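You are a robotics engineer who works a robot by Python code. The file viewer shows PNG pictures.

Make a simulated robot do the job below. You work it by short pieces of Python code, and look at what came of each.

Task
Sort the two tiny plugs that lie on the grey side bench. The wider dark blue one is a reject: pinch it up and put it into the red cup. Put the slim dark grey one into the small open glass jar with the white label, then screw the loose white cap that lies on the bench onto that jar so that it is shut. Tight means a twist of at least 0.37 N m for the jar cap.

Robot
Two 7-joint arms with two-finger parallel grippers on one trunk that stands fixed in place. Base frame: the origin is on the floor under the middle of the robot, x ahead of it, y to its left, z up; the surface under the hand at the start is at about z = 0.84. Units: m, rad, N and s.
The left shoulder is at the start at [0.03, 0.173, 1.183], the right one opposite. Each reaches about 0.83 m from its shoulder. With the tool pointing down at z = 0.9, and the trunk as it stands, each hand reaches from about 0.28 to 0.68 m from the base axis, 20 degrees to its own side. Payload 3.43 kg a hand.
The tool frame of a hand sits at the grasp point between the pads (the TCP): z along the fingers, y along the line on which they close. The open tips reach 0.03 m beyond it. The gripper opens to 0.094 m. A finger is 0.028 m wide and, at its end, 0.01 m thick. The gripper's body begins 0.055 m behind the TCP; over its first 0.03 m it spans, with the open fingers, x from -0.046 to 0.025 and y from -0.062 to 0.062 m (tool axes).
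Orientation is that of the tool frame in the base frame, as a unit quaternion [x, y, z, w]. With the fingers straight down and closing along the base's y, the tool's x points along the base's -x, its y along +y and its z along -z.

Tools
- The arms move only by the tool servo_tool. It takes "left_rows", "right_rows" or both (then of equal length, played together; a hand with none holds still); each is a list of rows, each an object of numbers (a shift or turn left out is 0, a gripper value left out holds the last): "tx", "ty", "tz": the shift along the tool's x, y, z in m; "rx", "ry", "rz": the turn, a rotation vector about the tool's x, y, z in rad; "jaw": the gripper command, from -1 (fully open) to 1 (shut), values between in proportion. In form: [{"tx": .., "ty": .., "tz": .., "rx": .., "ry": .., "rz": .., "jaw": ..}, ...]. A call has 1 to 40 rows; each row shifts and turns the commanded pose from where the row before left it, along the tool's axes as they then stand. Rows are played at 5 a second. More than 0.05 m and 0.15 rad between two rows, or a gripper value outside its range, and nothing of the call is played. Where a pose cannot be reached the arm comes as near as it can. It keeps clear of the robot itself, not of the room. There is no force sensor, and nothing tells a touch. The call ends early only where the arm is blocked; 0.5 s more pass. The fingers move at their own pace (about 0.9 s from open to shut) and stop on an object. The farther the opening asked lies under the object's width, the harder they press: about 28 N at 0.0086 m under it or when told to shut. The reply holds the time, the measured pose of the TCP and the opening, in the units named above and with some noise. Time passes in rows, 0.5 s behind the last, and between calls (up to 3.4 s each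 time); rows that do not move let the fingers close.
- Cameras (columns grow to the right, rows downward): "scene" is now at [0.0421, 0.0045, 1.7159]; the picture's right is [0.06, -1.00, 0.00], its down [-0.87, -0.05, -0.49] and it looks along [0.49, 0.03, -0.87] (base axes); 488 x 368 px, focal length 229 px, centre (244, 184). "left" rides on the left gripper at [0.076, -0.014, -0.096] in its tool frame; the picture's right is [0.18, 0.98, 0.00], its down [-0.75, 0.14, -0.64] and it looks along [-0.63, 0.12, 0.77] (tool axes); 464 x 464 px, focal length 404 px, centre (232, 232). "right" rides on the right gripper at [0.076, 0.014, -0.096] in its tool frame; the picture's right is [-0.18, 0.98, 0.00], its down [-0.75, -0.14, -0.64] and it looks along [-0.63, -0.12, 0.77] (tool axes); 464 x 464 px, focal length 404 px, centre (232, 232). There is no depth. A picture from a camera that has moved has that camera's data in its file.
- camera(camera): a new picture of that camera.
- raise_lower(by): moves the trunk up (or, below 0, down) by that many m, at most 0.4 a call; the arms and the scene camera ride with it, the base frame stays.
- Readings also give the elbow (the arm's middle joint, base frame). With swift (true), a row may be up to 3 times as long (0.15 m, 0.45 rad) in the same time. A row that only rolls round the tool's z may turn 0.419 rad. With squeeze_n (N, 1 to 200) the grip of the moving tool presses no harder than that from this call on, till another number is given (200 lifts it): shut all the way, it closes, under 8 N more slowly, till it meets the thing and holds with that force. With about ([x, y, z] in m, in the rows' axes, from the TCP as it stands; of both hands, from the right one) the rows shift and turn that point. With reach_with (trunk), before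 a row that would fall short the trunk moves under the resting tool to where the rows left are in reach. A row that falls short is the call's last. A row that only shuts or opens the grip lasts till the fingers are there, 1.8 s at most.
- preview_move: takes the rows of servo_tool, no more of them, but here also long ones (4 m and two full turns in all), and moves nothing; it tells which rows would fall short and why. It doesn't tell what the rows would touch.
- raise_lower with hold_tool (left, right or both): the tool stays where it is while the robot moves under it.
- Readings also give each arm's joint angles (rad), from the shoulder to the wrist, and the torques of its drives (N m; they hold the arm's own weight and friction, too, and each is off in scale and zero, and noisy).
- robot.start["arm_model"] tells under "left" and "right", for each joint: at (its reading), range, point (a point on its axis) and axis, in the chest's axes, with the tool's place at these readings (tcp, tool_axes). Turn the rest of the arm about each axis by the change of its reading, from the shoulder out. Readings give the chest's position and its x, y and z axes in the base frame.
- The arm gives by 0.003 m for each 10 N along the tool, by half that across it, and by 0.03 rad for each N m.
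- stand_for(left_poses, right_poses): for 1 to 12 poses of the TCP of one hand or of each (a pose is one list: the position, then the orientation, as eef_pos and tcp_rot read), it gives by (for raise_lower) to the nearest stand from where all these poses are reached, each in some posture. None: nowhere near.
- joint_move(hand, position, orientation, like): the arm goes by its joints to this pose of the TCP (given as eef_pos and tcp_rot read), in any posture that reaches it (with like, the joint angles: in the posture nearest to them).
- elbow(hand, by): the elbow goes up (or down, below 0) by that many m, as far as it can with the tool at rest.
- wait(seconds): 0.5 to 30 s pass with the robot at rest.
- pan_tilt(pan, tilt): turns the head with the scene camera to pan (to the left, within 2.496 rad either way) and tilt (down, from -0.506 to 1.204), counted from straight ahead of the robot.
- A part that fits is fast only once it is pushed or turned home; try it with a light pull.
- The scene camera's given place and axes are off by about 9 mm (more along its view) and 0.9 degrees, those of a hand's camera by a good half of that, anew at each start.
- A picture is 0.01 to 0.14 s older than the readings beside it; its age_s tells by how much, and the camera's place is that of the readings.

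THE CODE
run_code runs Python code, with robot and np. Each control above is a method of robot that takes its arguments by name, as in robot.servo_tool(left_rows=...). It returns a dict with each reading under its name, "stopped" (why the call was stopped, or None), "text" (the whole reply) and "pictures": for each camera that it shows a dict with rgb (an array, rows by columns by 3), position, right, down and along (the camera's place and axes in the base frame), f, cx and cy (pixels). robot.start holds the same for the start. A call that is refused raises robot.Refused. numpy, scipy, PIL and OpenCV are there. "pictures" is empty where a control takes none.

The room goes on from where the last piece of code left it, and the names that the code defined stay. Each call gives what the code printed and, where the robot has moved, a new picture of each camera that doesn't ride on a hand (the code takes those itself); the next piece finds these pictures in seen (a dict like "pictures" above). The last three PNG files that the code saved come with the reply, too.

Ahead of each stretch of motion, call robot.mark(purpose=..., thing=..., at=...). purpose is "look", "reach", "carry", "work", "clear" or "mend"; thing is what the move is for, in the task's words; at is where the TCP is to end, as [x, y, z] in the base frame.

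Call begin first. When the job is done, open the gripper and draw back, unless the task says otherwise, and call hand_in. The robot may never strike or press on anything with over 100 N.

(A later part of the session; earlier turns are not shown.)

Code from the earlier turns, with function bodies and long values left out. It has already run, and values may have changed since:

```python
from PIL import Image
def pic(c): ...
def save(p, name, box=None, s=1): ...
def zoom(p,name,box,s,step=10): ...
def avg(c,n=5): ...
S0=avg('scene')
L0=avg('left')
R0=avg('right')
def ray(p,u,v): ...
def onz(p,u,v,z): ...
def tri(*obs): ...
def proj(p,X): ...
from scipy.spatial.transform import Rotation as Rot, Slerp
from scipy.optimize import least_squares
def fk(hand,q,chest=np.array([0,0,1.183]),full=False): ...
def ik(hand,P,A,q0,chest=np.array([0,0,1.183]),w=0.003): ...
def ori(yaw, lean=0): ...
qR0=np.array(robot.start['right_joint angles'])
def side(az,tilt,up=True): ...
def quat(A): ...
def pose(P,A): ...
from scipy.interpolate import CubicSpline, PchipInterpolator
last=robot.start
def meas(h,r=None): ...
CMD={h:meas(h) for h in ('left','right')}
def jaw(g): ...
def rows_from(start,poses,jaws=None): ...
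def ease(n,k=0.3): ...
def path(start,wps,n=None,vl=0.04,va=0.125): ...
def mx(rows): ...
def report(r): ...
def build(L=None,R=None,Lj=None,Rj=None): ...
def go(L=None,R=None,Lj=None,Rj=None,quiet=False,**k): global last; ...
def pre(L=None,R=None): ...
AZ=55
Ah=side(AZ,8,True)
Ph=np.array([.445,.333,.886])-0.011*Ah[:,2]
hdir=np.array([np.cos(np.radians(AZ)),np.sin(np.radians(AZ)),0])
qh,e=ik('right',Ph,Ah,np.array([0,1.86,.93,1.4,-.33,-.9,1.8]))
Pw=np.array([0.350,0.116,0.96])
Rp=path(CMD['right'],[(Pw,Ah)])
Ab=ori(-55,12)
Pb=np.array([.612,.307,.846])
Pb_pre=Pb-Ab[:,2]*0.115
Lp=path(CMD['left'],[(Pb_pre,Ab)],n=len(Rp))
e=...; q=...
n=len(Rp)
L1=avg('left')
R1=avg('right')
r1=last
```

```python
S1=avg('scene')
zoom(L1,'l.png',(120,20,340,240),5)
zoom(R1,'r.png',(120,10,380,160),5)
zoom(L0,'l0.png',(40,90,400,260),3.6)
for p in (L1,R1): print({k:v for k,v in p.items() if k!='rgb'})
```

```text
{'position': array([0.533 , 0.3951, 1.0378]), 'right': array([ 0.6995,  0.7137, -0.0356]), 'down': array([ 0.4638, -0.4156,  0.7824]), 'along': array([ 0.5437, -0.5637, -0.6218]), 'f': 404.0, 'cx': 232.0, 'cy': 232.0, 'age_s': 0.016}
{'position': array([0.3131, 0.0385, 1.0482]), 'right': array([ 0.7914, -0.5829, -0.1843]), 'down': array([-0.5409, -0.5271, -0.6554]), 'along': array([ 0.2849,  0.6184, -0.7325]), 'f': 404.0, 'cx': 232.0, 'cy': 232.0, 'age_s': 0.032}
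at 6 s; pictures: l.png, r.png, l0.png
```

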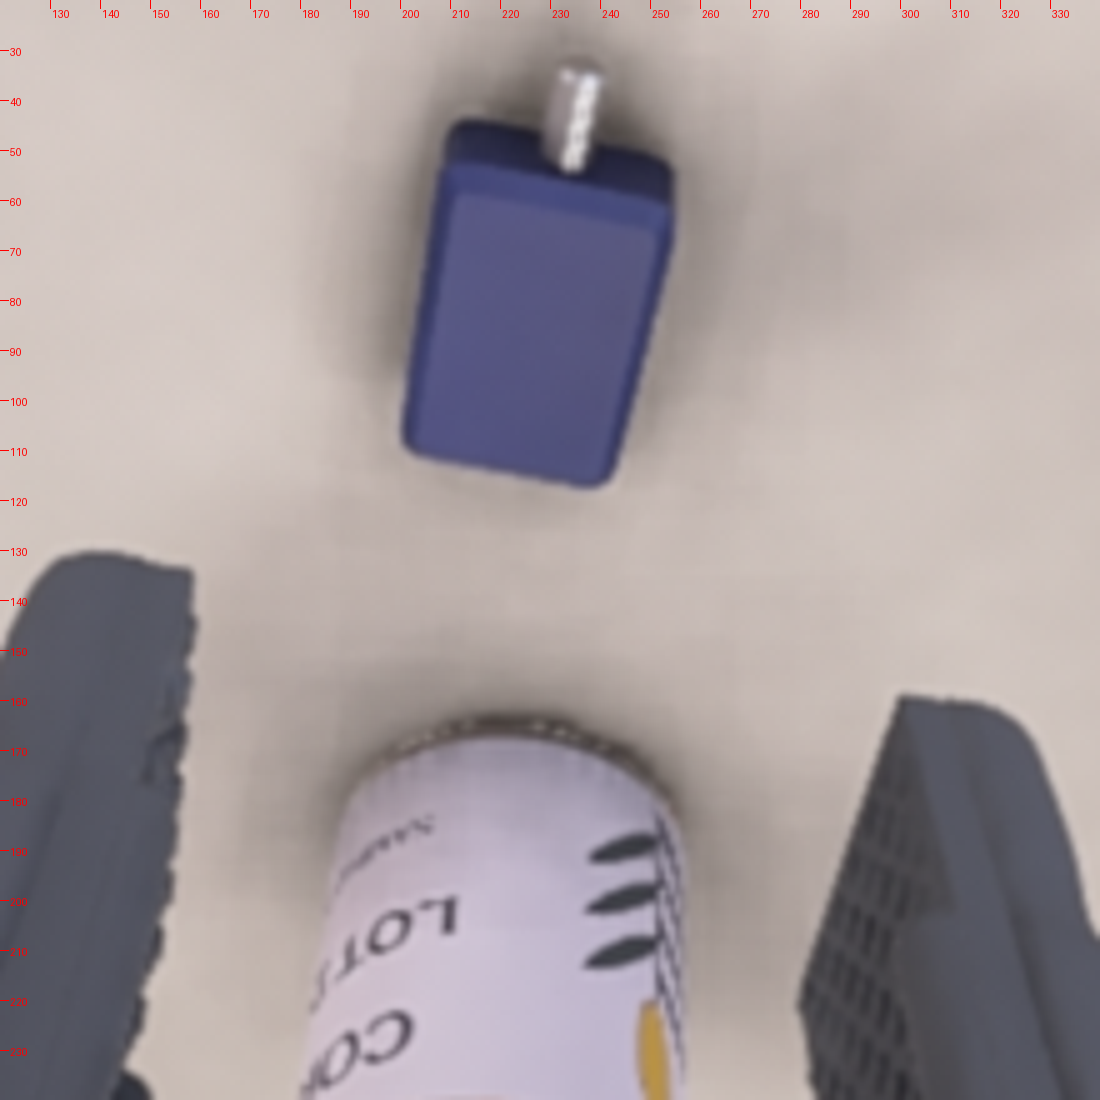

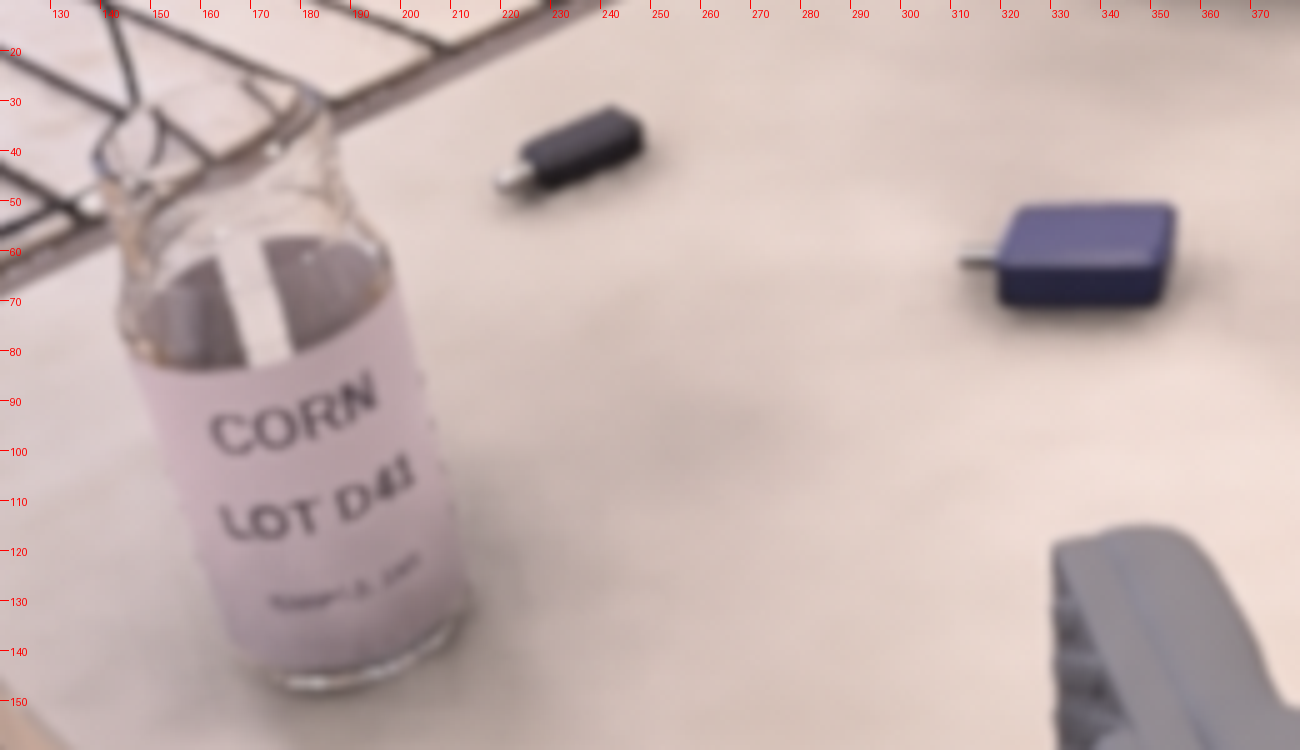

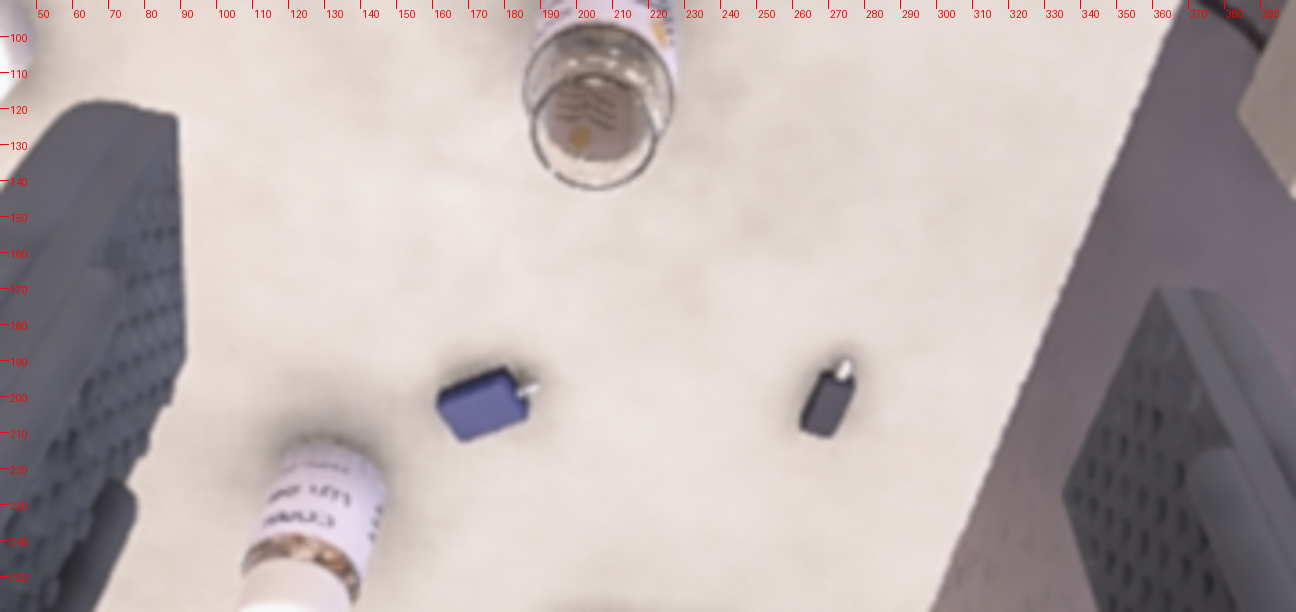

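```python
PICS={'L0':(L0,'left'),'L1':(L1,'left'),'R0':(R0,'right'),'R1':(R1,'right'),'S0':(S0,'scene')}
def camR(p):
    M=np.array([p['right'],p['down'],p['along']]).T; u,s,vt=np.linalg.svd(M); return u@vt
def mount(p,P,A): return A.T@(p['position']-P), A.T@camR(p)
print(mount(L1,*meas('left',r1)),mount(L0,*meas('left',robot.start)),mount(R1,*meas('right',r1)),sep='\n')
MNT={}
for h,ps in (('left',[(L1,r1),(L0,robot.start)]),('right',[(R1,r1),(R0,robot.start)])):
    ms=[mount(p,*meas(h,r)) for p,r in ps]
    MNT[h]=(np.mean([m[0] for m in ms],0),Rot.from_matrix([m[1] for m in ms]).mean().as_matrix())
FING=[('left',.0942,-1,1,88.8,122),('left',.0942,-1,-1,91.7,188.5),('left',.0942,1,1,361.7,169.7),('left',.0942,1,-1,335.3,227.5),
 ('left',.0482,-1,1,158.5,134),('left',.0482,1,1,300,159),('left',.0482,1,-1,279.7,220.5),
 ('right',.0939,1,1,350.5,115.3),('right',.0939,1,-1,350,179),('right',.0939,-1,1,95.5,158),('right',.0939,-1,-1,121,214),
 ('right',.0801,1,1,330.5,119),('right',.0801,-1,1,113,154.5),('right',.0801,-1,-1,137,212.5)]
OBS={'blue':[('L0',174.3,203.7,.7),('L1',226.3,89,1),('R1',337.3,56.2,.8),('S0',182.8,166.2,.6)],
 'bluepin':[('L0',189.5,197.3,.7),('L1',236,35,1.2),('R1',312,61,.8)],
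 'grey':[('L0',270.3,203,.7),('R1',235.5,37,.8),('S0',151.2,169.8,.6)],
 'greypin':[('L0',275.3,190.5,.7),('R1',219.8,46.3,.8)],
 'mouth':[('L0',205,126.5,.6),('R1',162,37,1.5),('S0',162.7,191,1)],
 'cap':[('L0',23.5,104.5,.8),('R0',331.5,38.3,.6),('S0',221.3,191.5,.6)],
 'corner':[('L0',372.5,77,1),('R1',67,96,1.5),('S0',121,211.3,1)],
 'cup':[('S0',279.3,187,.7),('R0',103.5,94.5,2)],
 'closedtop':[('L0',118.5,268.3,.7),('S0',194.3,144.5,.7),('L1',213,322,2.5)]}
def corr(p,d):
    R=camR(p); R2=R@Rot.from_rotvec(d[3:]).as_matrix(); q=dict(p)
    q['position']=p['position']+R@d[:3]; q['right'],q['down'],q['along']=R2.T; return q
def toolcam(h,d):
    t,R=MNT[h]; return corr(dict(position=t,right=R[:,0],down=R[:,1],along=R[:,2],f=404.,cx=232.,cy=232.),d)
def bundle(verbose=True):
    global DEL,PT
    names=list(OBS); pk=list(PICS)
    X0=np.array([tri(*[(PICS[k][0],u,v) for k,u,v,s in OBS[n]])[0] for n in names])
    def un(x): return {'left':x[:6],'right':x[6:12],'scene':x[12:18]},x[18:21],x[21:21+6*len(pk)].reshape(-1,6),x[21+6*len(pk):].reshape(-1,3)
    def f(x):
        D,g,E,X=un(x); r=[]
        for h in ('left','right'): r+=list(D[h]/np.r_[[.003]*3,[.006]*3])
        r+=list(D['scene']/np.r_[[.006]*3,[.01]*3]); r+=[(g[0]-.013)/.003,(g[1]-.03)/.0005,g[2]/.0007]
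        r+=list((E/np.r_[[.0004]*3,[.001]*3]).ravel())
        for h,gp,sy,sx,u,v in FING:
            r+=list((proj(toolcam(h,D[h]),[sx*g[0],sy*(gp/2+g[2]),g[1]])-[u,v])/.8)
        C={k:corr(PICS[k][0],D[PICS[k][1]]+E[i]) for i,k in enumerate(pk)}
        for n,Xi in zip(names,X):
            for k,u,v,s in OBS[n]: r+=list((proj(C[k],Xi)-[u,v])/s)
        return np.array(r)
    s=least_squares(f,np.r_[np.zeros(18),.013,.03,0,np.zeros(6*len(pk)),X0.ravel()],x_scale=1e-3)
    DEL,g,E,X=un(s.x); PT=dict(zip(names,X)); sd=np.sqrt(np.diag(np.linalg.inv(s.jac.T@s.jac))); sD,sg,_,sX=un(sd)
    print('cost',s.cost,len(s.fun)-len(s.x),'finger',g,'max res',np.abs(s.fun).max().round(1))
    for h in DEL: print(h,DEL[h],sD[h])
    for n,x,e in zip(names,X,sX): print(n,x,(e*1000).round(1))
    return s
s=bundle()
def C(p,h): return corr(p,DEL[h])
```

```text
(array([ 0.0763, -0.0134, -0.0968]), array([[ 0.1841, -0.7547, -0.6297],
       [ 0.9829,  0.1407,  0.1188],
       [-0.0011, -0.6408,  0.7677]]))
(array([ 0.0756, -0.0155, -0.0971]), array([[ 0.1825, -0.7545, -0.6304],
       [ 0.9832,  0.1383,  0.1192],
       [-0.0027, -0.6416,  0.767 ]]))
(array([ 0.077 ,  0.0129, -0.0971]), array([[-0.1863, -0.7528, -0.6313],
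       [ 0.9825, -0.1438, -0.1185],
       [-0.0015, -0.6423,  0.7664]]))
cost 16.69687776041734 53 finger [0.0136 0.0301 0.0004] max res 3.0
left [ 0.0028 -0.003   0.0003  0.0014  0.0019 -0.0069] [0.0004 0.0005 0.001  0.0023 0.0024 0.0023]
right [ 0.0021  0.0026 -0.0091 -0.0026  0.0085 -0.0019] [0.0006 0.0006 0.001  0.0027 0.0032 0.0021]
scene [ 0.0019 -0.0013  0.0025  0.0016  0.0046  0.002 ] [0.005  0.005  0.0049 0.0053 0.005  0.0058]
blue [0.609  0.3107 0.8503] [0.9 0.7 1.2]
bluepin [0.5942 0.3316 0.8461] [0.9 0.7 1.3]
grey [0.5821 0.4499 0.8475] [1.8 1.6 2. ]
greypin [0.5598 0.4522 0.8451] [1.7 1.6 1.9]
mouth [0.4409 0.3357 0.93  ] [1.  0.9 1.4]
cap [0.4839 0.1201 0.8674] [1.3 0.9 3. ]
corner [0.3822 0.5266 0.8389] [1.5 2.2 2.7]
cup [ 0.4729 -0.1096  0.9461] [ 5.   4.5 12.8]
closedtop [0.6667 0.2496 0.9386] [2.  1.3 1.9]
at 6 s; pictures: none, as the robot has not moved
```

```python
def snap(c,n=8):
    rs=[robot.camera(camera=c) for _ in range(n)]; ps=[r['pictures'][c] for r in rs]
    p=dict(ps[0]); p['rgb']=np.mean([np.asarray(q['rgb'],float) for q in ps],0)
    for k in ('position','right','down','along'): p[k]=np.mean([q[k] for q in ps],0)
    p['sd']=np.std([q['position'] for q in ps],0); p['rs']=rs
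    return p
t=snap('left',12); print(t['sd'],t['rs'][0].keys(),t['position'],L1['position'])
print(t['rs'][0]['text'])
cL=C(L1,'left'); cR=C(R1,'right')
cs=[onz(cL,u,v,0.8503) for u,v in [(211.5,58.5),(251.5,66),(240,117),(203,110.5)]]
print(cs); d=(cs[2]+cs[3]-cs[0]-cs[1])/2; print('len',np.linalg.norm(d),'yaw',np.degrees(np.arctan2(d[1],d[0])),'w',np.linalg.norm(cs[0]-cs[1]))
d2=PT['blue']-PT['bluepin']; print(np.degrees(np.arctan2(d2[1],d2[0])))
for z in (0.838,0.84,0.842):
    a=onz(cL,232,47.3,z); b=onz(cR,336,71.5,z); hh=d/np.linalg.norm(d); nn=np.array([-hh[1],hh[0],0])
    print(z,'end face',(a-PT['blue'])@hh,'side face',(b-PT['blue'])@nn)
print('upper: end',(onz(cL,231,56.3,.8485)-PT['blue'])@hh,'side',(onz(cR,336,63.5,.8485)-PT['blue'])@nn, (onz(cL,204.5,80,.8485)-PT['blue'])@nn,(onz(cL,249,90,.8485)-PT['blue'])@nn)
```

```text
[0. 0. 0.] dict_keys(['stopped', 'text', 'taken', 'pictures']) [0.533  0.3951 1.0378] [0.533  0.3951 1.0378]
taken
[array([0.5932, 0.3167, 0.8503]), array([0.609 , 0.3282, 0.8503]), array([0.6265, 0.3041, 0.8503]), array([0.6101, 0.2923, 0.8503])]
len 0.029716080400562235 yaw -54.5862286152107 w 0.019548270550209995
-54.72632695062135
0.838 end face -0.01516490063189722 side face -0.007600329879567118
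0.84 end face -0.01617627162407021 side face -0.011306050755591338
0.842 end face -0.017187642616243153 side face -0.015011771631615524
upper: end -0.016047550504946776 side -0.011472830254188316 -0.011260493706148064 0.011933201366718263
at 6 s; pictures: none, as the robot has not moved
```

```python
hb=np.array([np.cos(np.radians(-54.7)),np.sin(np.radians(-54.7)),0])
Pg=np.array([0.609,0.3107,0.8748])-0.004*hb
Lp=path(CMD['left'],[(Pg,Ab)],n=6)
robot.mark(purpose='reach',thing='wider dark blue plug',at=Pg.tolist())
go(Lp,Lj=list(np.linspace(jaw(.046),jaw(.040),6)))
L2=avg('left',3); R2=avg('right',3); r2=last
def grip(h,j,**k):
    global last
    last=robot.servo_tool(**{h+'_rows':[{'jaw':float(j)}]},**k); report(last); return last
if last['stopped'] is None and np.linalg.norm(meas('left')[0]-Pg)<0.003:
    grip('left',1,squeeze_n=14)
L3=avg('left',3); R3=avg('right',3)
save(L3,'l.png',None,2); zoom(R3,'r.png',(260,0,420,100),6)
```

```text
t 7.6 stopped None chest [-0.0005, -0.0006, 1.1827]
left [0.6057 0.3118 0.8738] err mm [-1.  -2.2 -1. ] rot err [ 0.003 -0.005 -0.005] gap 0.04 
   q [0.417, 1.21, 0.159, 0.911, -0.354, 0.873, -1.154] tau [-6.62, -17.64, 3.03, -4.24, 0.09, -0.06, 0.04] elbow [0.3201, 0.3152, 1.2179]
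right [0.3512 0.1159 0.9585] err mm [ 1.2 -0.1 -1.5] rot err [-0.001  0.002  0.005] gap 0.0801 
   q [1.152, 2.061, 0.853, 2.342, -0.19, -0.597, 0.84] tau [-1.85, -3.05, 5.07, 5.45, -0.39, 0.81, -0.04] elbow [0.1649, -0.3397, 0.9397]
t 9.1 stopped None chest [-0.0004, -0.0006, 1.1827]
left [0.6057 0.312  0.8738] err mm [-1. -2. -1.] rot err [ 0.003 -0.005 -0.005] gap 0.0233 
   q [0.417, 1.21, 0.159, 0.913, -0.354, 0.871, -1.154] tau [-6.53, -17.41, 2.84, -4.38, 0.12, -0.06, 0.02] elbow [0.3201, 0.3152, 1.2179]
right [0.3513 0.1159 0.9584] err mm [ 1.3 -0.1 -1.6] rot err [-0.003  0.001  0.006] gap 0.0801 
   q [1.152, 2.061, 0.853, 2.342, -0.19, -0.597, 0.84] tau [-2.37, -3.3, 4.45, 5.45, -0.47, 0.88, -0.07] elbow [0.1649, -0.3397, 0.9397]
at 9 s; pictures: scene, l.png, r.png
```

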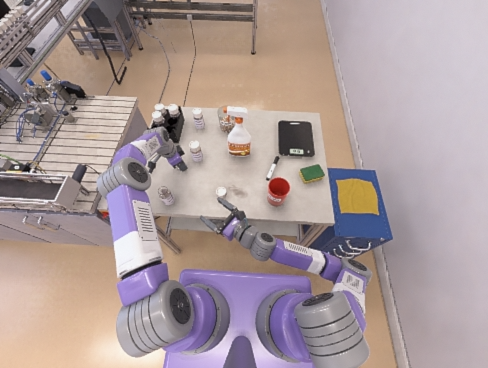

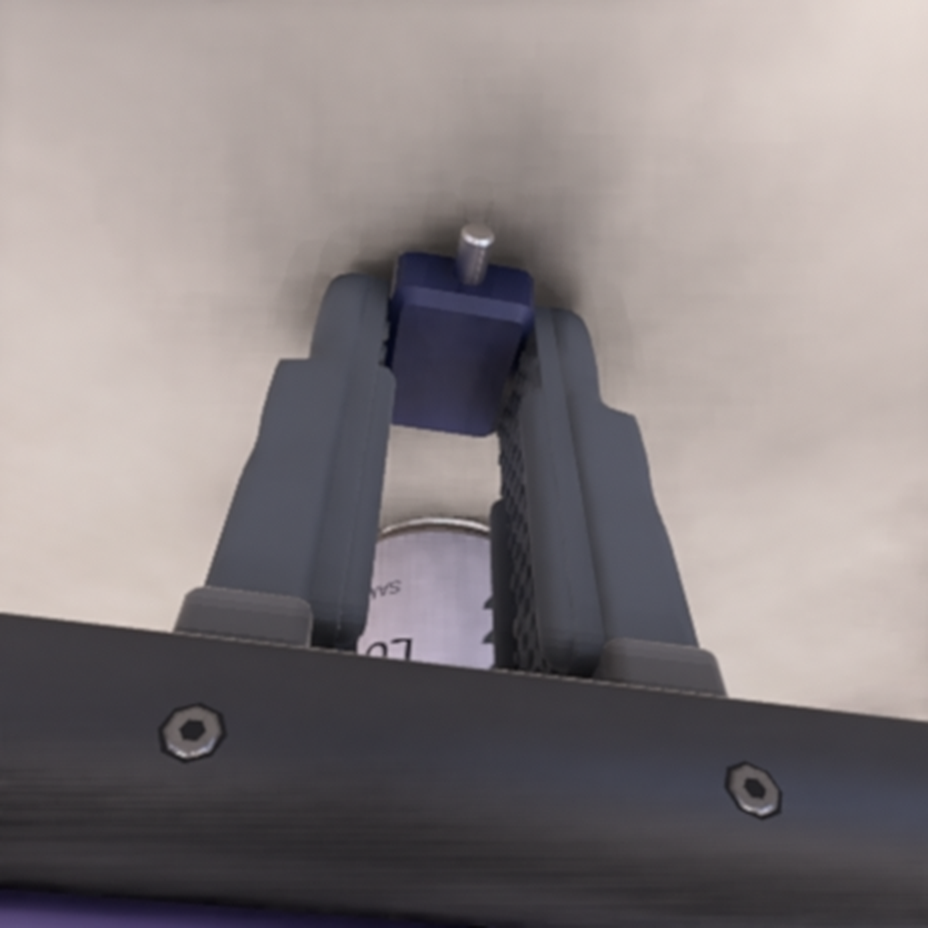

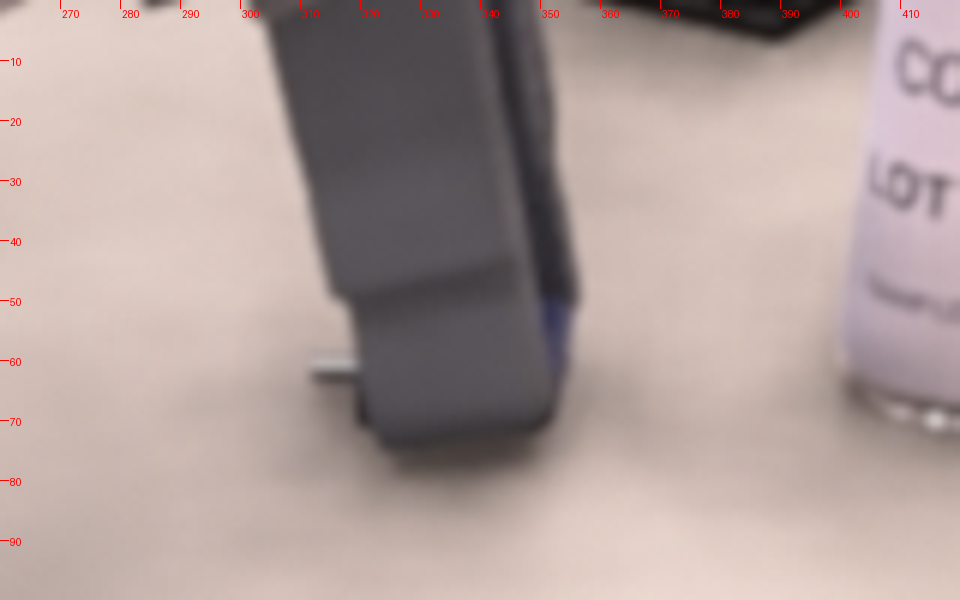

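```python
CMD['left']=meas('left')
Ac=ori(-55,0)
Lp=path(CMD['left'],[([0.598,0.318,0.93],Ab),([0.565,0.22,0.995],ori(-55,9)),([0.49,-0.05,1.015],ori(-55,2)),([0.473,-0.110,1.0],Ac)])
print(len(Lp),mx(build(Lp)['left_rows']))
pv=robot.preview_move(**build(Lp))['text']; print(pv)
if 'every row is in reach' in pv:
    robot.mark(purpose='carry',thing='wider dark blue plug to the red cup',at=[0.473,-0.110,0.95])
    go(Lp)
    L4=avg('left',3); r4=last; save(L4,'l.png',None,2)
```

```text
18 (np.float64(0.0440698481361055), np.float64(0.016041497320003043))
every row is in reach
t 13.2 stopped None chest [-0.0003, -0.0006, 1.1827]
left [ 0.4752 -0.1081  1.0036] err mm [2.2 1.9 3.6] rot err [-0.004  0.002  0.004] gap 0.0232 
   q [-0.524, 1.059, 0.042, 1.356, -0.408, 0.955, -0.133] tau [-5.9, -15.87, 2.51, -4.47, 0.0, -0.02, 0.06] elbow [0.2887, 0.0741, 1.3522]
right [0.3514 0.1159 0.9584] err mm [ 1.4 -0.1 -1.6] rot err [-0.001  0.001  0.004] gap 0.0801 
   q [1.152, 2.061, 0.853, 2.342, -0.19, -0.597, 0.84] tau [-2.18, -3.89, 4.73, 5.49, -0.42, 0.91, 0.0] elbow [0.1649, -0.3397, 0.9397]
at 13 s; pictures: scene, l.png
```

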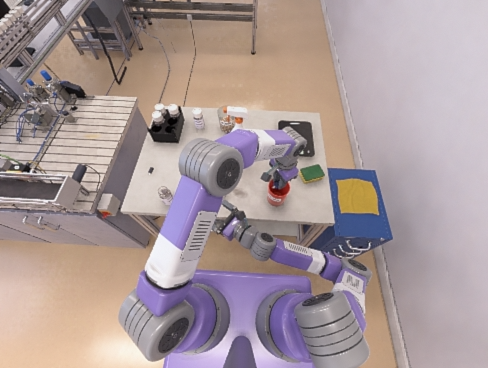

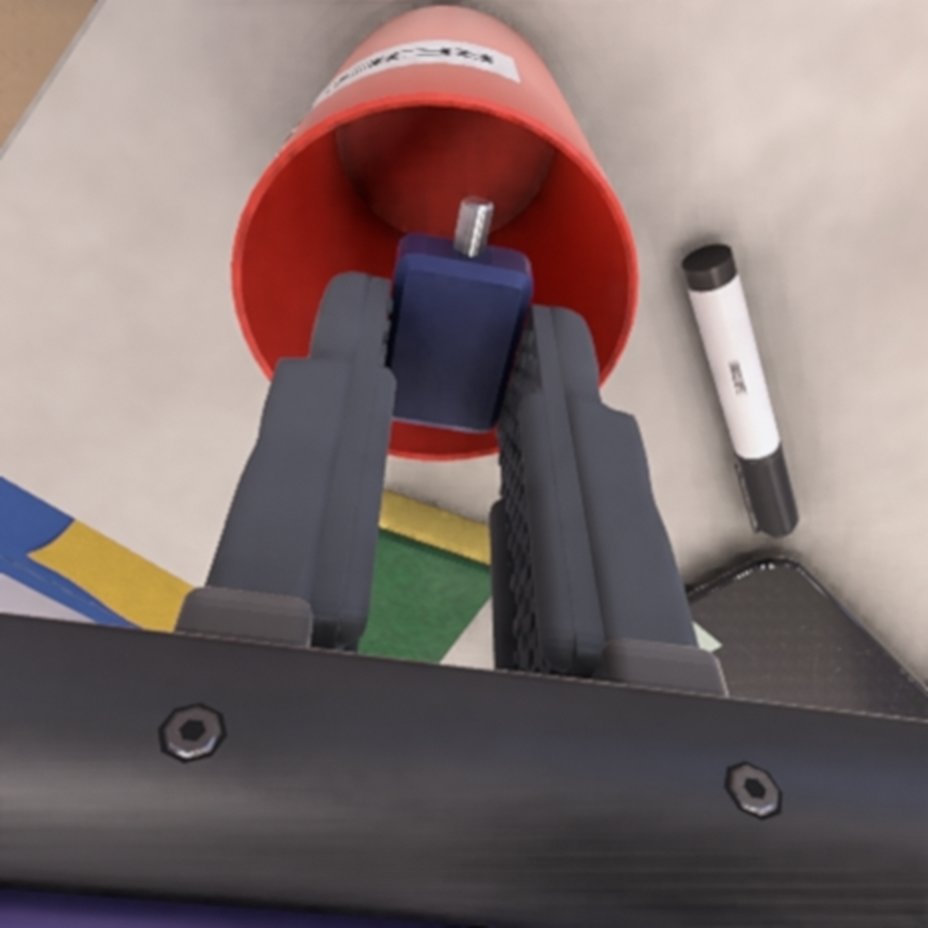

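```python
def fitcircle(obs,x0,fixz=None):
    def f(x):
        z=x[2] if fixz is None else fixz; r=[]
        for cam,pts in obs:
            for u,v in pts:
                X=onz(cam,u,v,z); r.append(np.linalg.norm(X[:2]-x[:2])-x[3])
        return np.array(r+[1e-4*(x[2]-x0[2])])
    s=least_squares(f,x0,x_scale=1e-3); return s.x,np.abs(s.fun).max().round(4)
print(fitcircle([(C(L4,'left'),[(116,135),(319,140),(215,46),(220,230.5),(135,188),(300,193),(150,64),(285,72)]),(C(R0,'right'),[(57.5,87),(147,104),(110,138.5),(94,54.5),(75,122),(130,72)])],[.473,-.11,.942,.04]))
```

```text
(array([ 0.4729, -0.1096,  0.9539,  0.0399]), np.float64(0.0025))
at 13 s; pictures: none, as the robot has not moved
```

```python
def sync(h,w=1.0):
    CMD[h]=meas(h)
sync('left')
Lp=path(CMD['left'],[([0.473,-0.110,0.958],Ac)],n=4)
go(Lp)
if last['stopped'] is None:
    robot.mark(purpose='clear',thing='wider dark blue plug in the red cup',at=[0.473,-0.110,0.958])
    grip('left',jaw(0.031))
L5=avg('left',3); save(L5,'l.png',None,2)
```

```text
t 14.2 stopped None chest [-0.0003, -0.0006, 1.1827]
left [ 0.4739 -0.1107  0.9566] err mm [ 0.9 -0.7 -1.4] rot err [-0.004  0.002  0.004] gap 0.0232 
   q [-0.515, 1.145, 0.024, 1.356, -0.424, 0.867, -0.117] tau [-5.92, -16.63, 2.19, -4.28, -0.1, -0.01, 0.06] elbow [0.298, 0.0684, 1.331]
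right [0.3513 0.116  0.9584] err mm [ 1.3  0.  -1.6] rot err [-0.001  0.001  0.004] gap 0.0801 
   q [1.152, 2.061, 0.853, 2.342, -0.19, -0.597, 0.84] tau [-1.88, -3.24, 4.82, 5.49, -0.47, 0.83, -0.01] elbow [0.1649, -0.3397, 0.9397]
t 15.0 stopped None chest [-0.0004, -0.0006, 1.1827]
left [ 0.4738 -0.1109  0.9567] err mm [ 0.8 -0.9 -1.3] rot err [0.005 0.002 0.004] gap 0.0313 
   q [-0.52, 1.148, 0.021, 1.351, -0.426, 0.876, -0.113] tau [-5.65, -15.95, 2.26, -4.41, -0.02, 0.06, 0.02] elbow [0.2974, 0.0629, 1.3301]
right [0.3513 0.1159 0.9584] err mm [ 1.3 -0.1 -1.6] rot err [-0.001  0.001  0.004] gap 0.0801 
   q [1.152, 2.061, 0.853, 2.342, -0.19, -0.597, 0.84] tau [-2.3, -2.98, 4.87, 5.48, -0.44, 0.84, -0.08] elbow [0.1649, -0.3397, 0.9397]
at 15 s; pictures: scene, l.png
```

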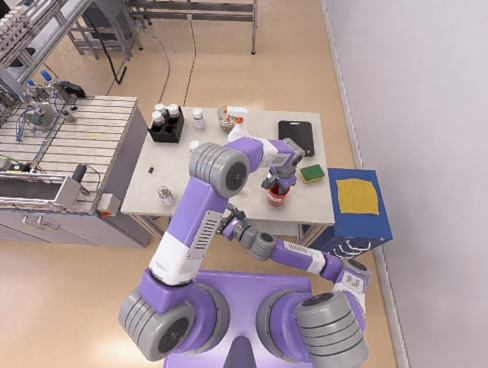

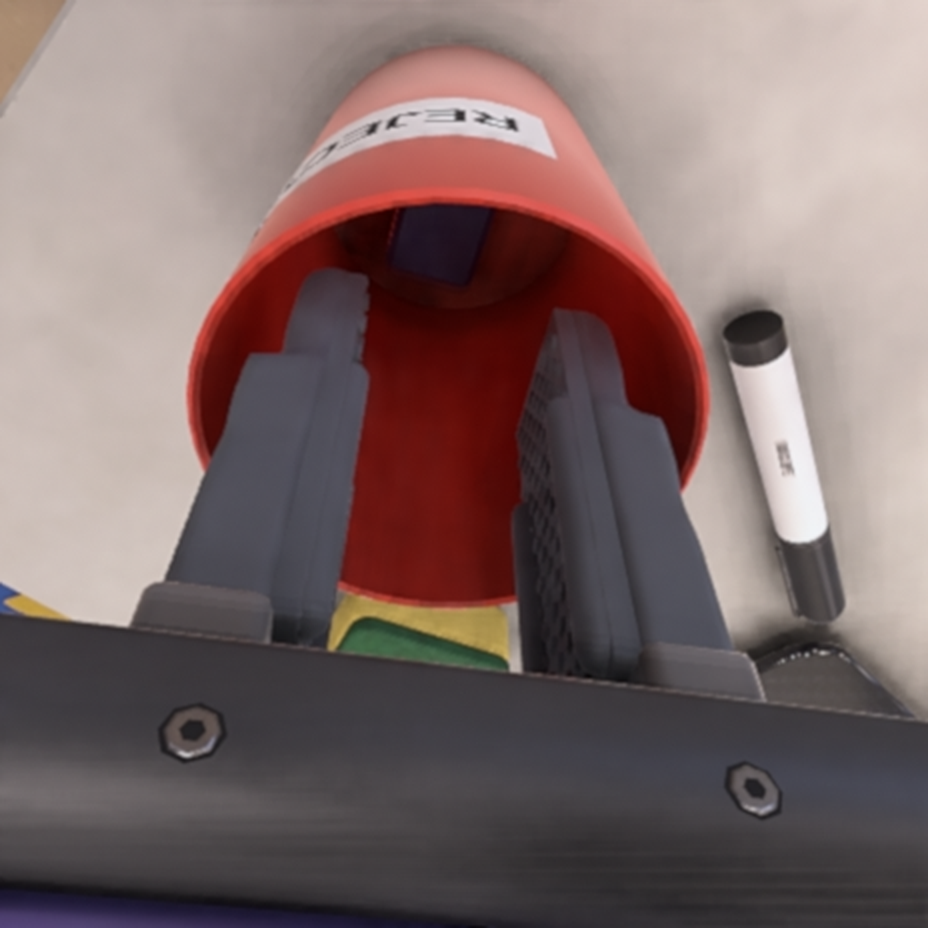

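```python
Ag=ori(-6,40); hg=np.array([np.cos(np.radians(-6)),np.sin(np.radians(-6)),0])
corner=np.array([0.5821,0.4499,0.8418])-0.006*hg
Pg=corner-Ag@np.array([0.0137,0,0.03]); Pg_pre=Pg-0.07*Ag[:,2]
Lp=path(CMD['left'],[([0.474,-0.108,1.012],Ac),([0.50,-0.02,1.05],ori(-50,3)),([0.53,0.25,1.05],ori(-25,20)),([0.522,0.42,1.0],ori(-10,35)),(Pg_pre,Ag)],vl=0.038)
n=len(Lp)
J=np.array([0.441,0.3357,0.930])
Ah=side(AZ,9,True); Ph=np.array([J[0],J[1],0.8865])-0.011*Ah[:,2]
Ph_pre=Ph-0.075*Ah[:,2]+[0,0,0.012]
k=8
Rp=[CMD['right']]*k+path(CMD['right'],[(Ph_pre,Ah)],n=n-k)
print(n,Pg,Pg_pre,Ph,Ph_pre,mx(build(Lp)['left_rows']))
pre(Lp,Rp)
for i in range(0,n,2): print(i,Lp[i][0].round(3),(Lp[i][0]+Lp[i][1]@[.1,-.014,-.1]).round(3),(Rp[i][0]+Rp[i][1]@[.1,.014,-.1]).round(3))
```

```text
24 [0.5674 0.4514 0.8736] [0.5226 0.4561 0.9272] [0.4348 0.3268 0.8882] [0.3923 0.2661 0.912 ] (np.float64(0.040887133338671236), np.float64(0.07524916854738979))
every row is in reach
0 [ 0.473 -0.11   0.964] [ 0.404 -0.036  1.064] [0.313 0.038 1.073]
2 [ 0.473 -0.109  0.999] [ 0.405 -0.035  1.099] [0.313 0.038 1.073]
4 [ 0.481 -0.087  1.033] [ 0.409 -0.014  1.131] [0.313 0.038 1.073]
6 [ 0.501 -0.013  1.05 ] [0.421 0.058 1.144] [0.313 0.038 1.073]
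8 [0.513 0.057 1.05 ] [0.42  0.123 1.135] [0.313 0.041 1.072]
10 [0.523 0.13  1.05 ] [0.417 0.188 1.126] [0.317 0.055 1.068]
12 [0.529 0.203 1.05 ] [0.413 0.252 1.116] [0.324 0.078 1.061]
14 [0.53  0.276 1.049] [0.404 0.313 1.104] [0.331 0.102 1.053]
16 [0.525 0.353 1.032] [0.392 0.378 1.073] [0.338 0.126 1.046]
18 [0.522 0.413 1.005] [0.383 0.426 1.032] [0.345 0.15  1.039]
20 [0.522 0.443 0.966] [0.381 0.448 0.984] [0.351 0.173 1.032]
22 [0.523 0.455 0.933] [0.381 0.456 0.946] [0.355 0.188 1.027]
at 15 s; pictures: scene
```

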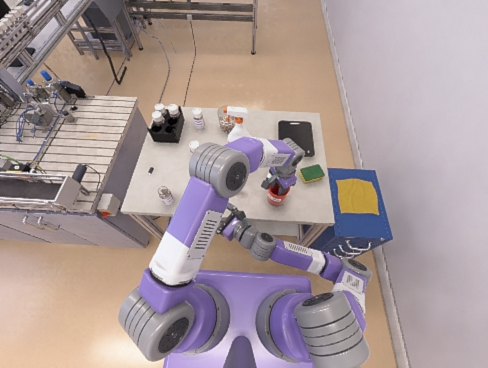

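```python
robot.mark(purpose='reach',thing='slim dark grey plug',at=Pg.tolist())
go(Lp,Rp)
L6=avg('left',5); R6=avg('right',5); r6=last
save(L6,'l.png',None,2); save(R6,'r.png',None,2)
```

```text
t 20.4 stopped None chest [0.001, 0.0002, 1.1835]
left [0.522  0.4564 0.927 ] err mm [-0.6  0.3 -0.2] rot err [0.004 0.003 0.002] gap 0.0313 
   q [1.025, 0.834, 0.459, 1.623, -0.038, 0.077, -1.014] tau [-4.2, -15.75, 4.91, -2.79, 0.0, -0.47, 0.02] elbow [0.1767, 0.4401, 1.2894]
right [0.3936 0.2666 0.9118] err mm [ 1.3  0.5 -0.2] rot err [ 0.004 -0.002 -0.004] gap 0.0801 
   q [0.403, 2.047, 0.878, 1.806, -0.541, -0.768, 1.581] tau [-3.56, -7.86, 7.18, 3.85, -0.69, -0.07, -0.1] elbow [0.2958, -0.1929, 0.9964]
at 20 s; pictures: scene, l.png, r.png
```

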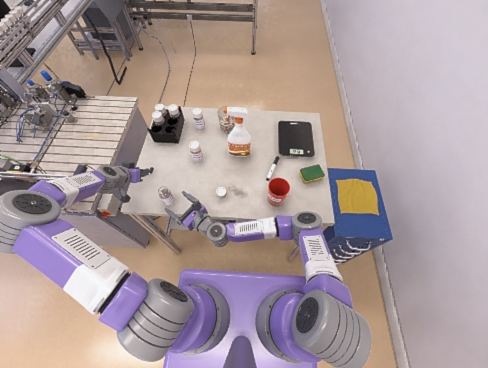

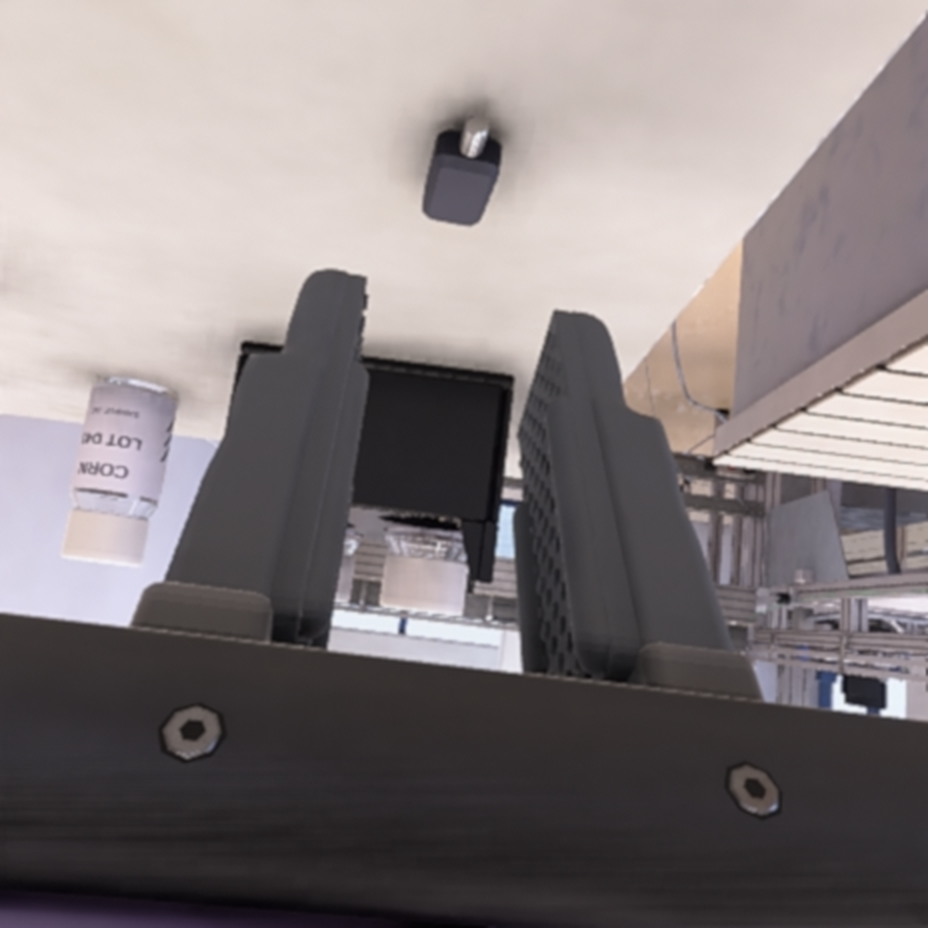

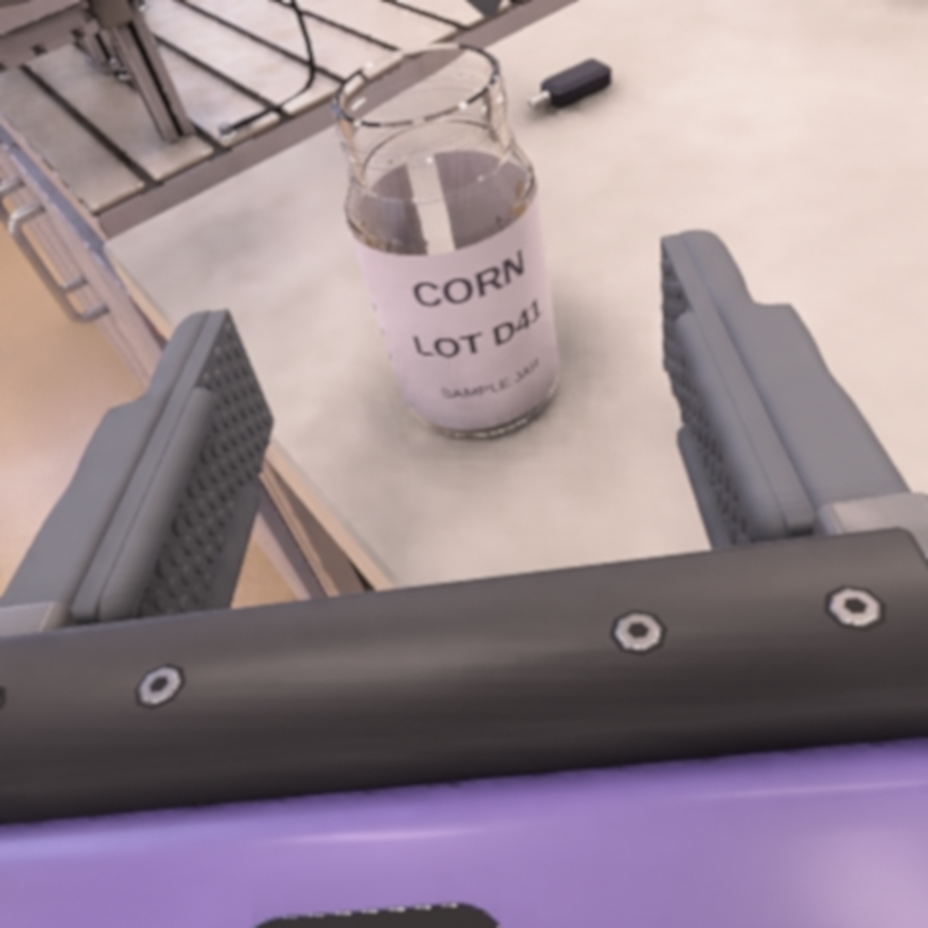

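```python
zoom(L6,'l.png',(180,40,280,130),9)
zoom(R6,'r.png',(155,10,315,130),8)
zoom(L3,'l3.png',(150,90,310,240),6)
for n in ('grey','greypin','mouth','corner'): print(n,proj(C(L6,'left'),PT[n]),proj(C(R6,'right'),PT[n]))
```

```text
grey [231.5293  93.2674] [287.0928  37.565 ]
greypin [239.4725  61.9185] [266.0026  50.4756]
mouth [-975.1678  -48.7563] [208.2736  44.0419]
corner [ 14878.274  -17480.0328] [ 50.7355 122.4884]
at 20 s; pictures: l.png, r.png, l3.png
```

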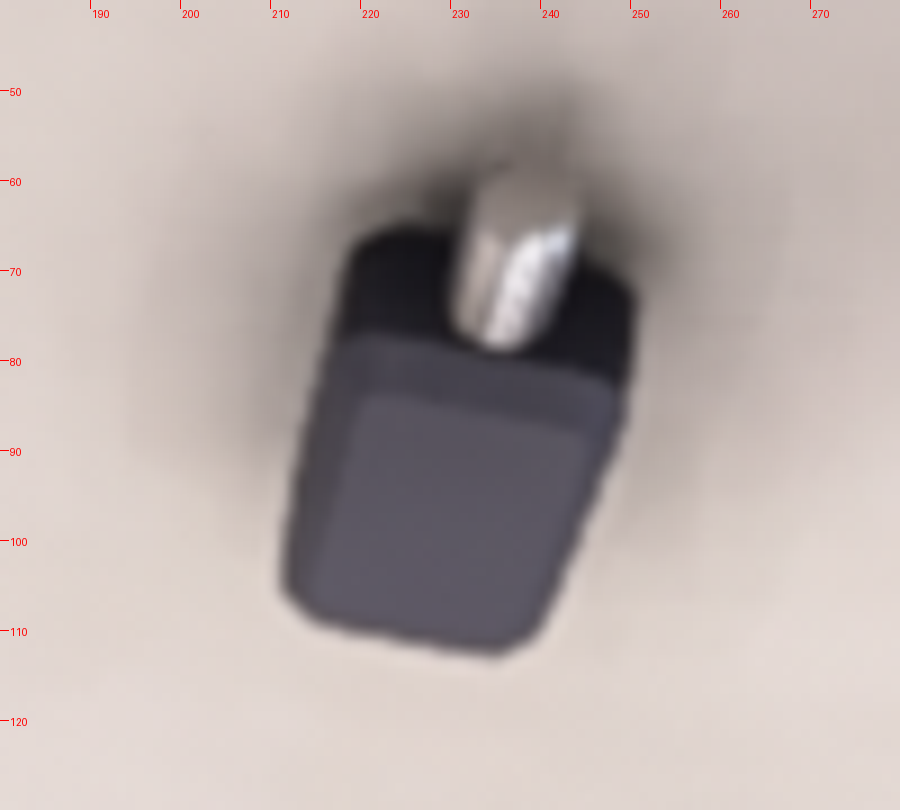

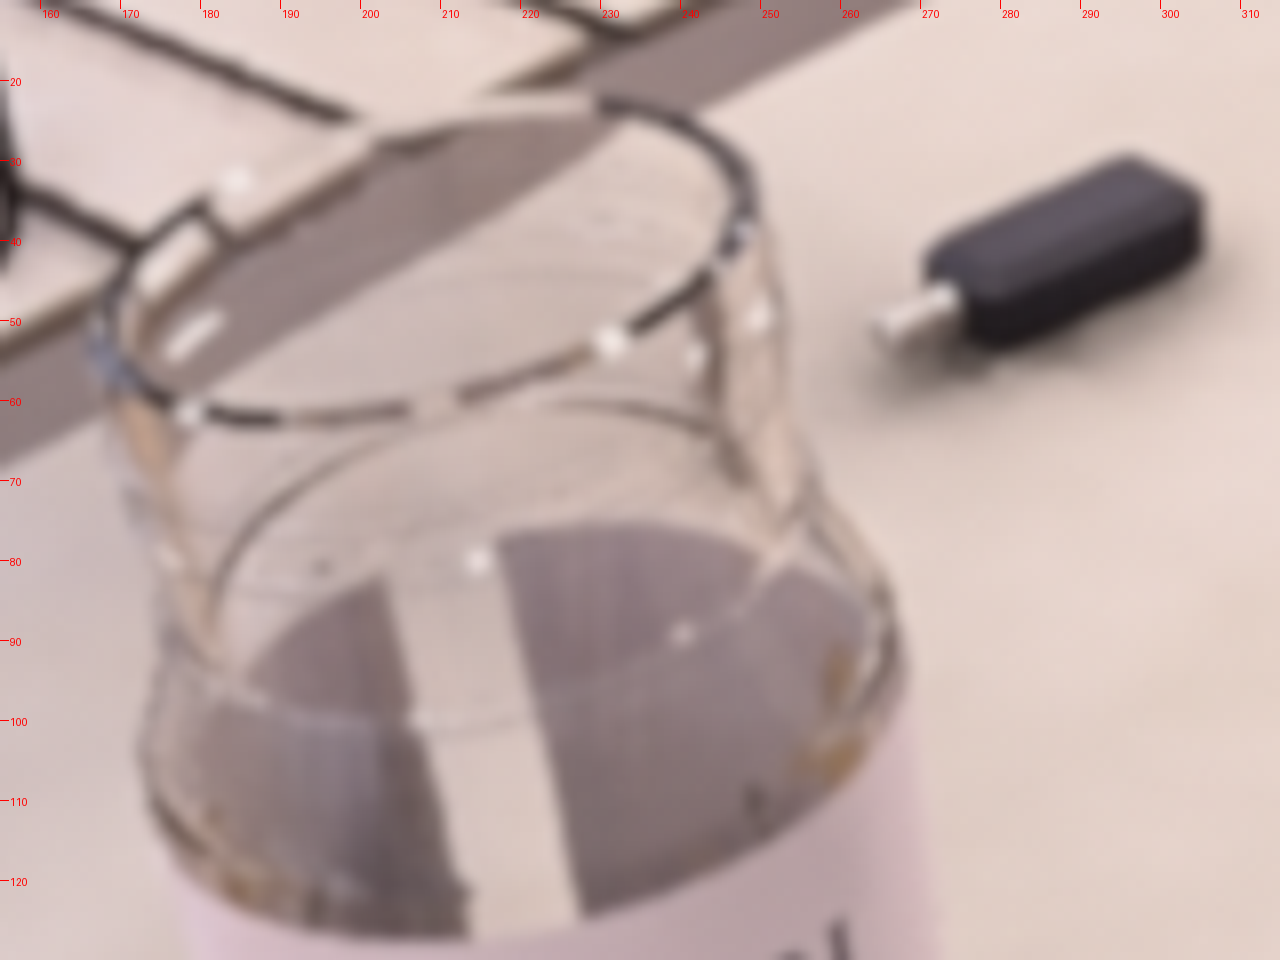

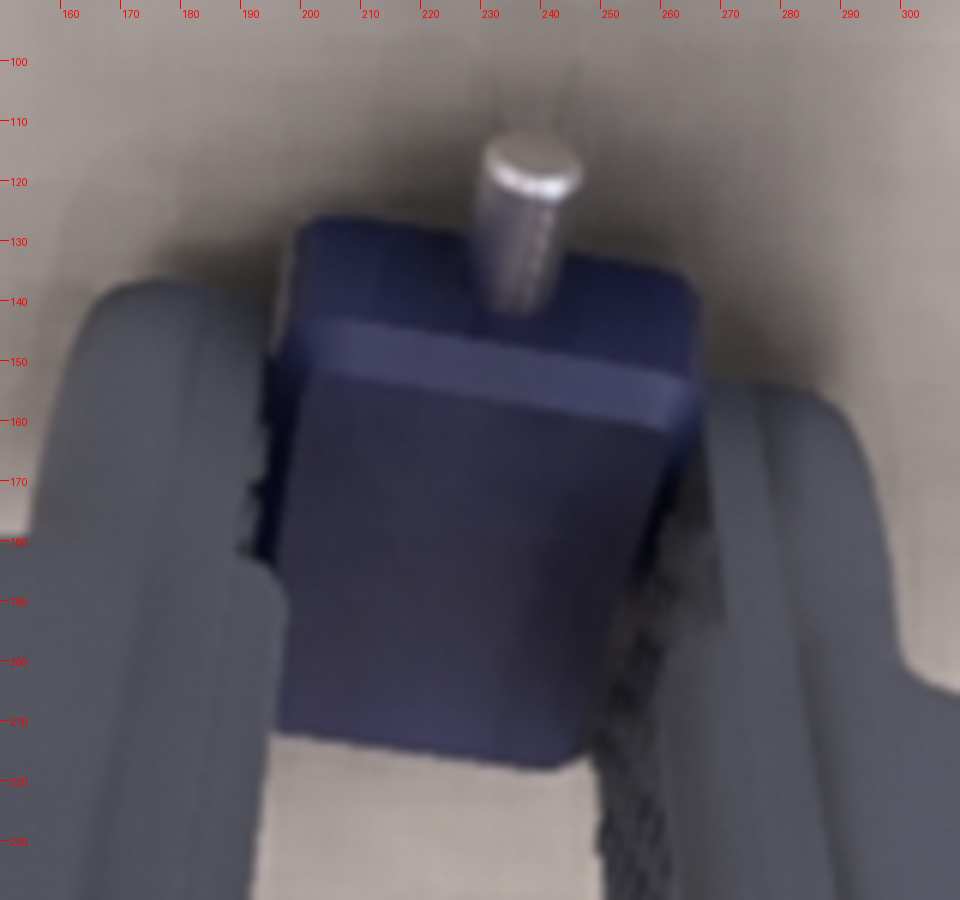

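```python
ims=[Image.fromarray(p['rgb'].astype(np.uint8)).crop((170,85,290,240)).resize((480,620),Image.BICUBIC) for p in (L2,L3,L4)]
W=Image.new('RGB',(1440,620)); [W.paste(i,(480*k,0)) for k,i in enumerate(ims)]; W.save('cmp.png')
for p in (L2,L3): print(proj(C(p,'left'),PT['blue']),proj(C(p,'left'),PT['bluepin']))
PICS.update(L6=(L6,'left'),R6=(R6,'right'))
OBS['grey']+=[('L6',229,98.7,1.0),('R6',288,37.3,.8)]
OBS['greypin']+=[('L6',238.5,62.7,1.0),('R6',265.3,51,.8)]
OBS['corner']+=[('R6',52,120,1.5)]
OBS['mouth']=[o for o in OBS['mouth'] if o[0]!='R1']+[('R6',208.7,41.0,1.0)]
s=bundle()
rimR6=[(168.5,52),(172,58.5),(179,61.5),(187,62.2),(203,61.2),(215,59),(228,54.5),(238,49),(247,39.5),(248,33),(244,27),(236,23.7),(230,22.8),(179,36.3),(171.5,43)]
rimL0=[(187.7,125),(222.3,127.5),(205.5,142.3),(196,113),(213,113),(192,135.5),(217,137.8)]
print(fitcircle([(C(R6,'right'),rimR6),(C(L0,'left'),rimL0)],[.441,.336,.93,.018]))
cL=C(L6,'left')
cs=[onz(cL,u,v,PT['grey'][2]) for u,v in [(220,83.5),(245,88),(236.5,112.5),(214.8,108.5)]]
print(cs); d=(cs[2]+cs[3]-cs[0]-cs[1])/2; print('len',np.linalg.norm(d),'yaw',np.degrees(np.arctan2(d[1],d[0])),'w',np.linalg.norm(cs[0]-cs[1]))
```

```text
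[227.1444 183.5277] [241.8031 115.0313]
[226.8475 183.9184] [241.4638 115.5754]
cost 21.679507900849444 63 finger [0.0136 0.0301 0.0004] max res 3.1
left [ 0.0029 -0.0031  0.0002  0.0007  0.0013 -0.0062] [0.0004 0.0005 0.0009 0.0022 0.0021 0.0022]
right [ 0.0021  0.003  -0.0092 -0.0001  0.0086 -0.0023] [0.0005 0.0005 0.001  0.0023 0.003  0.0021]
scene [ 0.0017 -0.0012  0.0027  0.0016  0.0045  0.004 ] [0.0049 0.005  0.0049 0.0053 0.005  0.0057]
blue [0.6089 0.3108 0.8511] [0.8 0.7 1. ]
bluepin [0.5942 0.3316 0.8469] [0.8 0.6 1.1]
grey [0.582  0.449  0.8496] [1.2 0.6 0.9]
greypin [0.5591 0.4519 0.8459] [1.1 0.6 0.9]
mouth [0.4409 0.3355 0.9316] [0.7 0.8 0.7]
cap [0.4832 0.1202 0.8682] [1.2 0.9 2.8]
corner [0.383  0.5262 0.8406] [1.2 1.8 1.8]
cup [ 0.4723 -0.1093  0.9464] [ 4.9  4.5 12.7]
closedtop [0.667  0.2493 0.9388] [2.  1.2 1.8]
(array([0.4408, 0.3356, 0.9314, 0.0179]), np.float64(0.0006))
[array([0.5714, 0.4445, 0.8496]), array([0.5724, 0.4561, 0.8496]), array([0.5969, 0.4534, 0.8496]), array([0.5957, 0.442 , 0.8496])]
len 0.024497109460438312 yaw -5.980781866804204 w 0.011642384537137047
at 20 s; pictures: cmp.png
```

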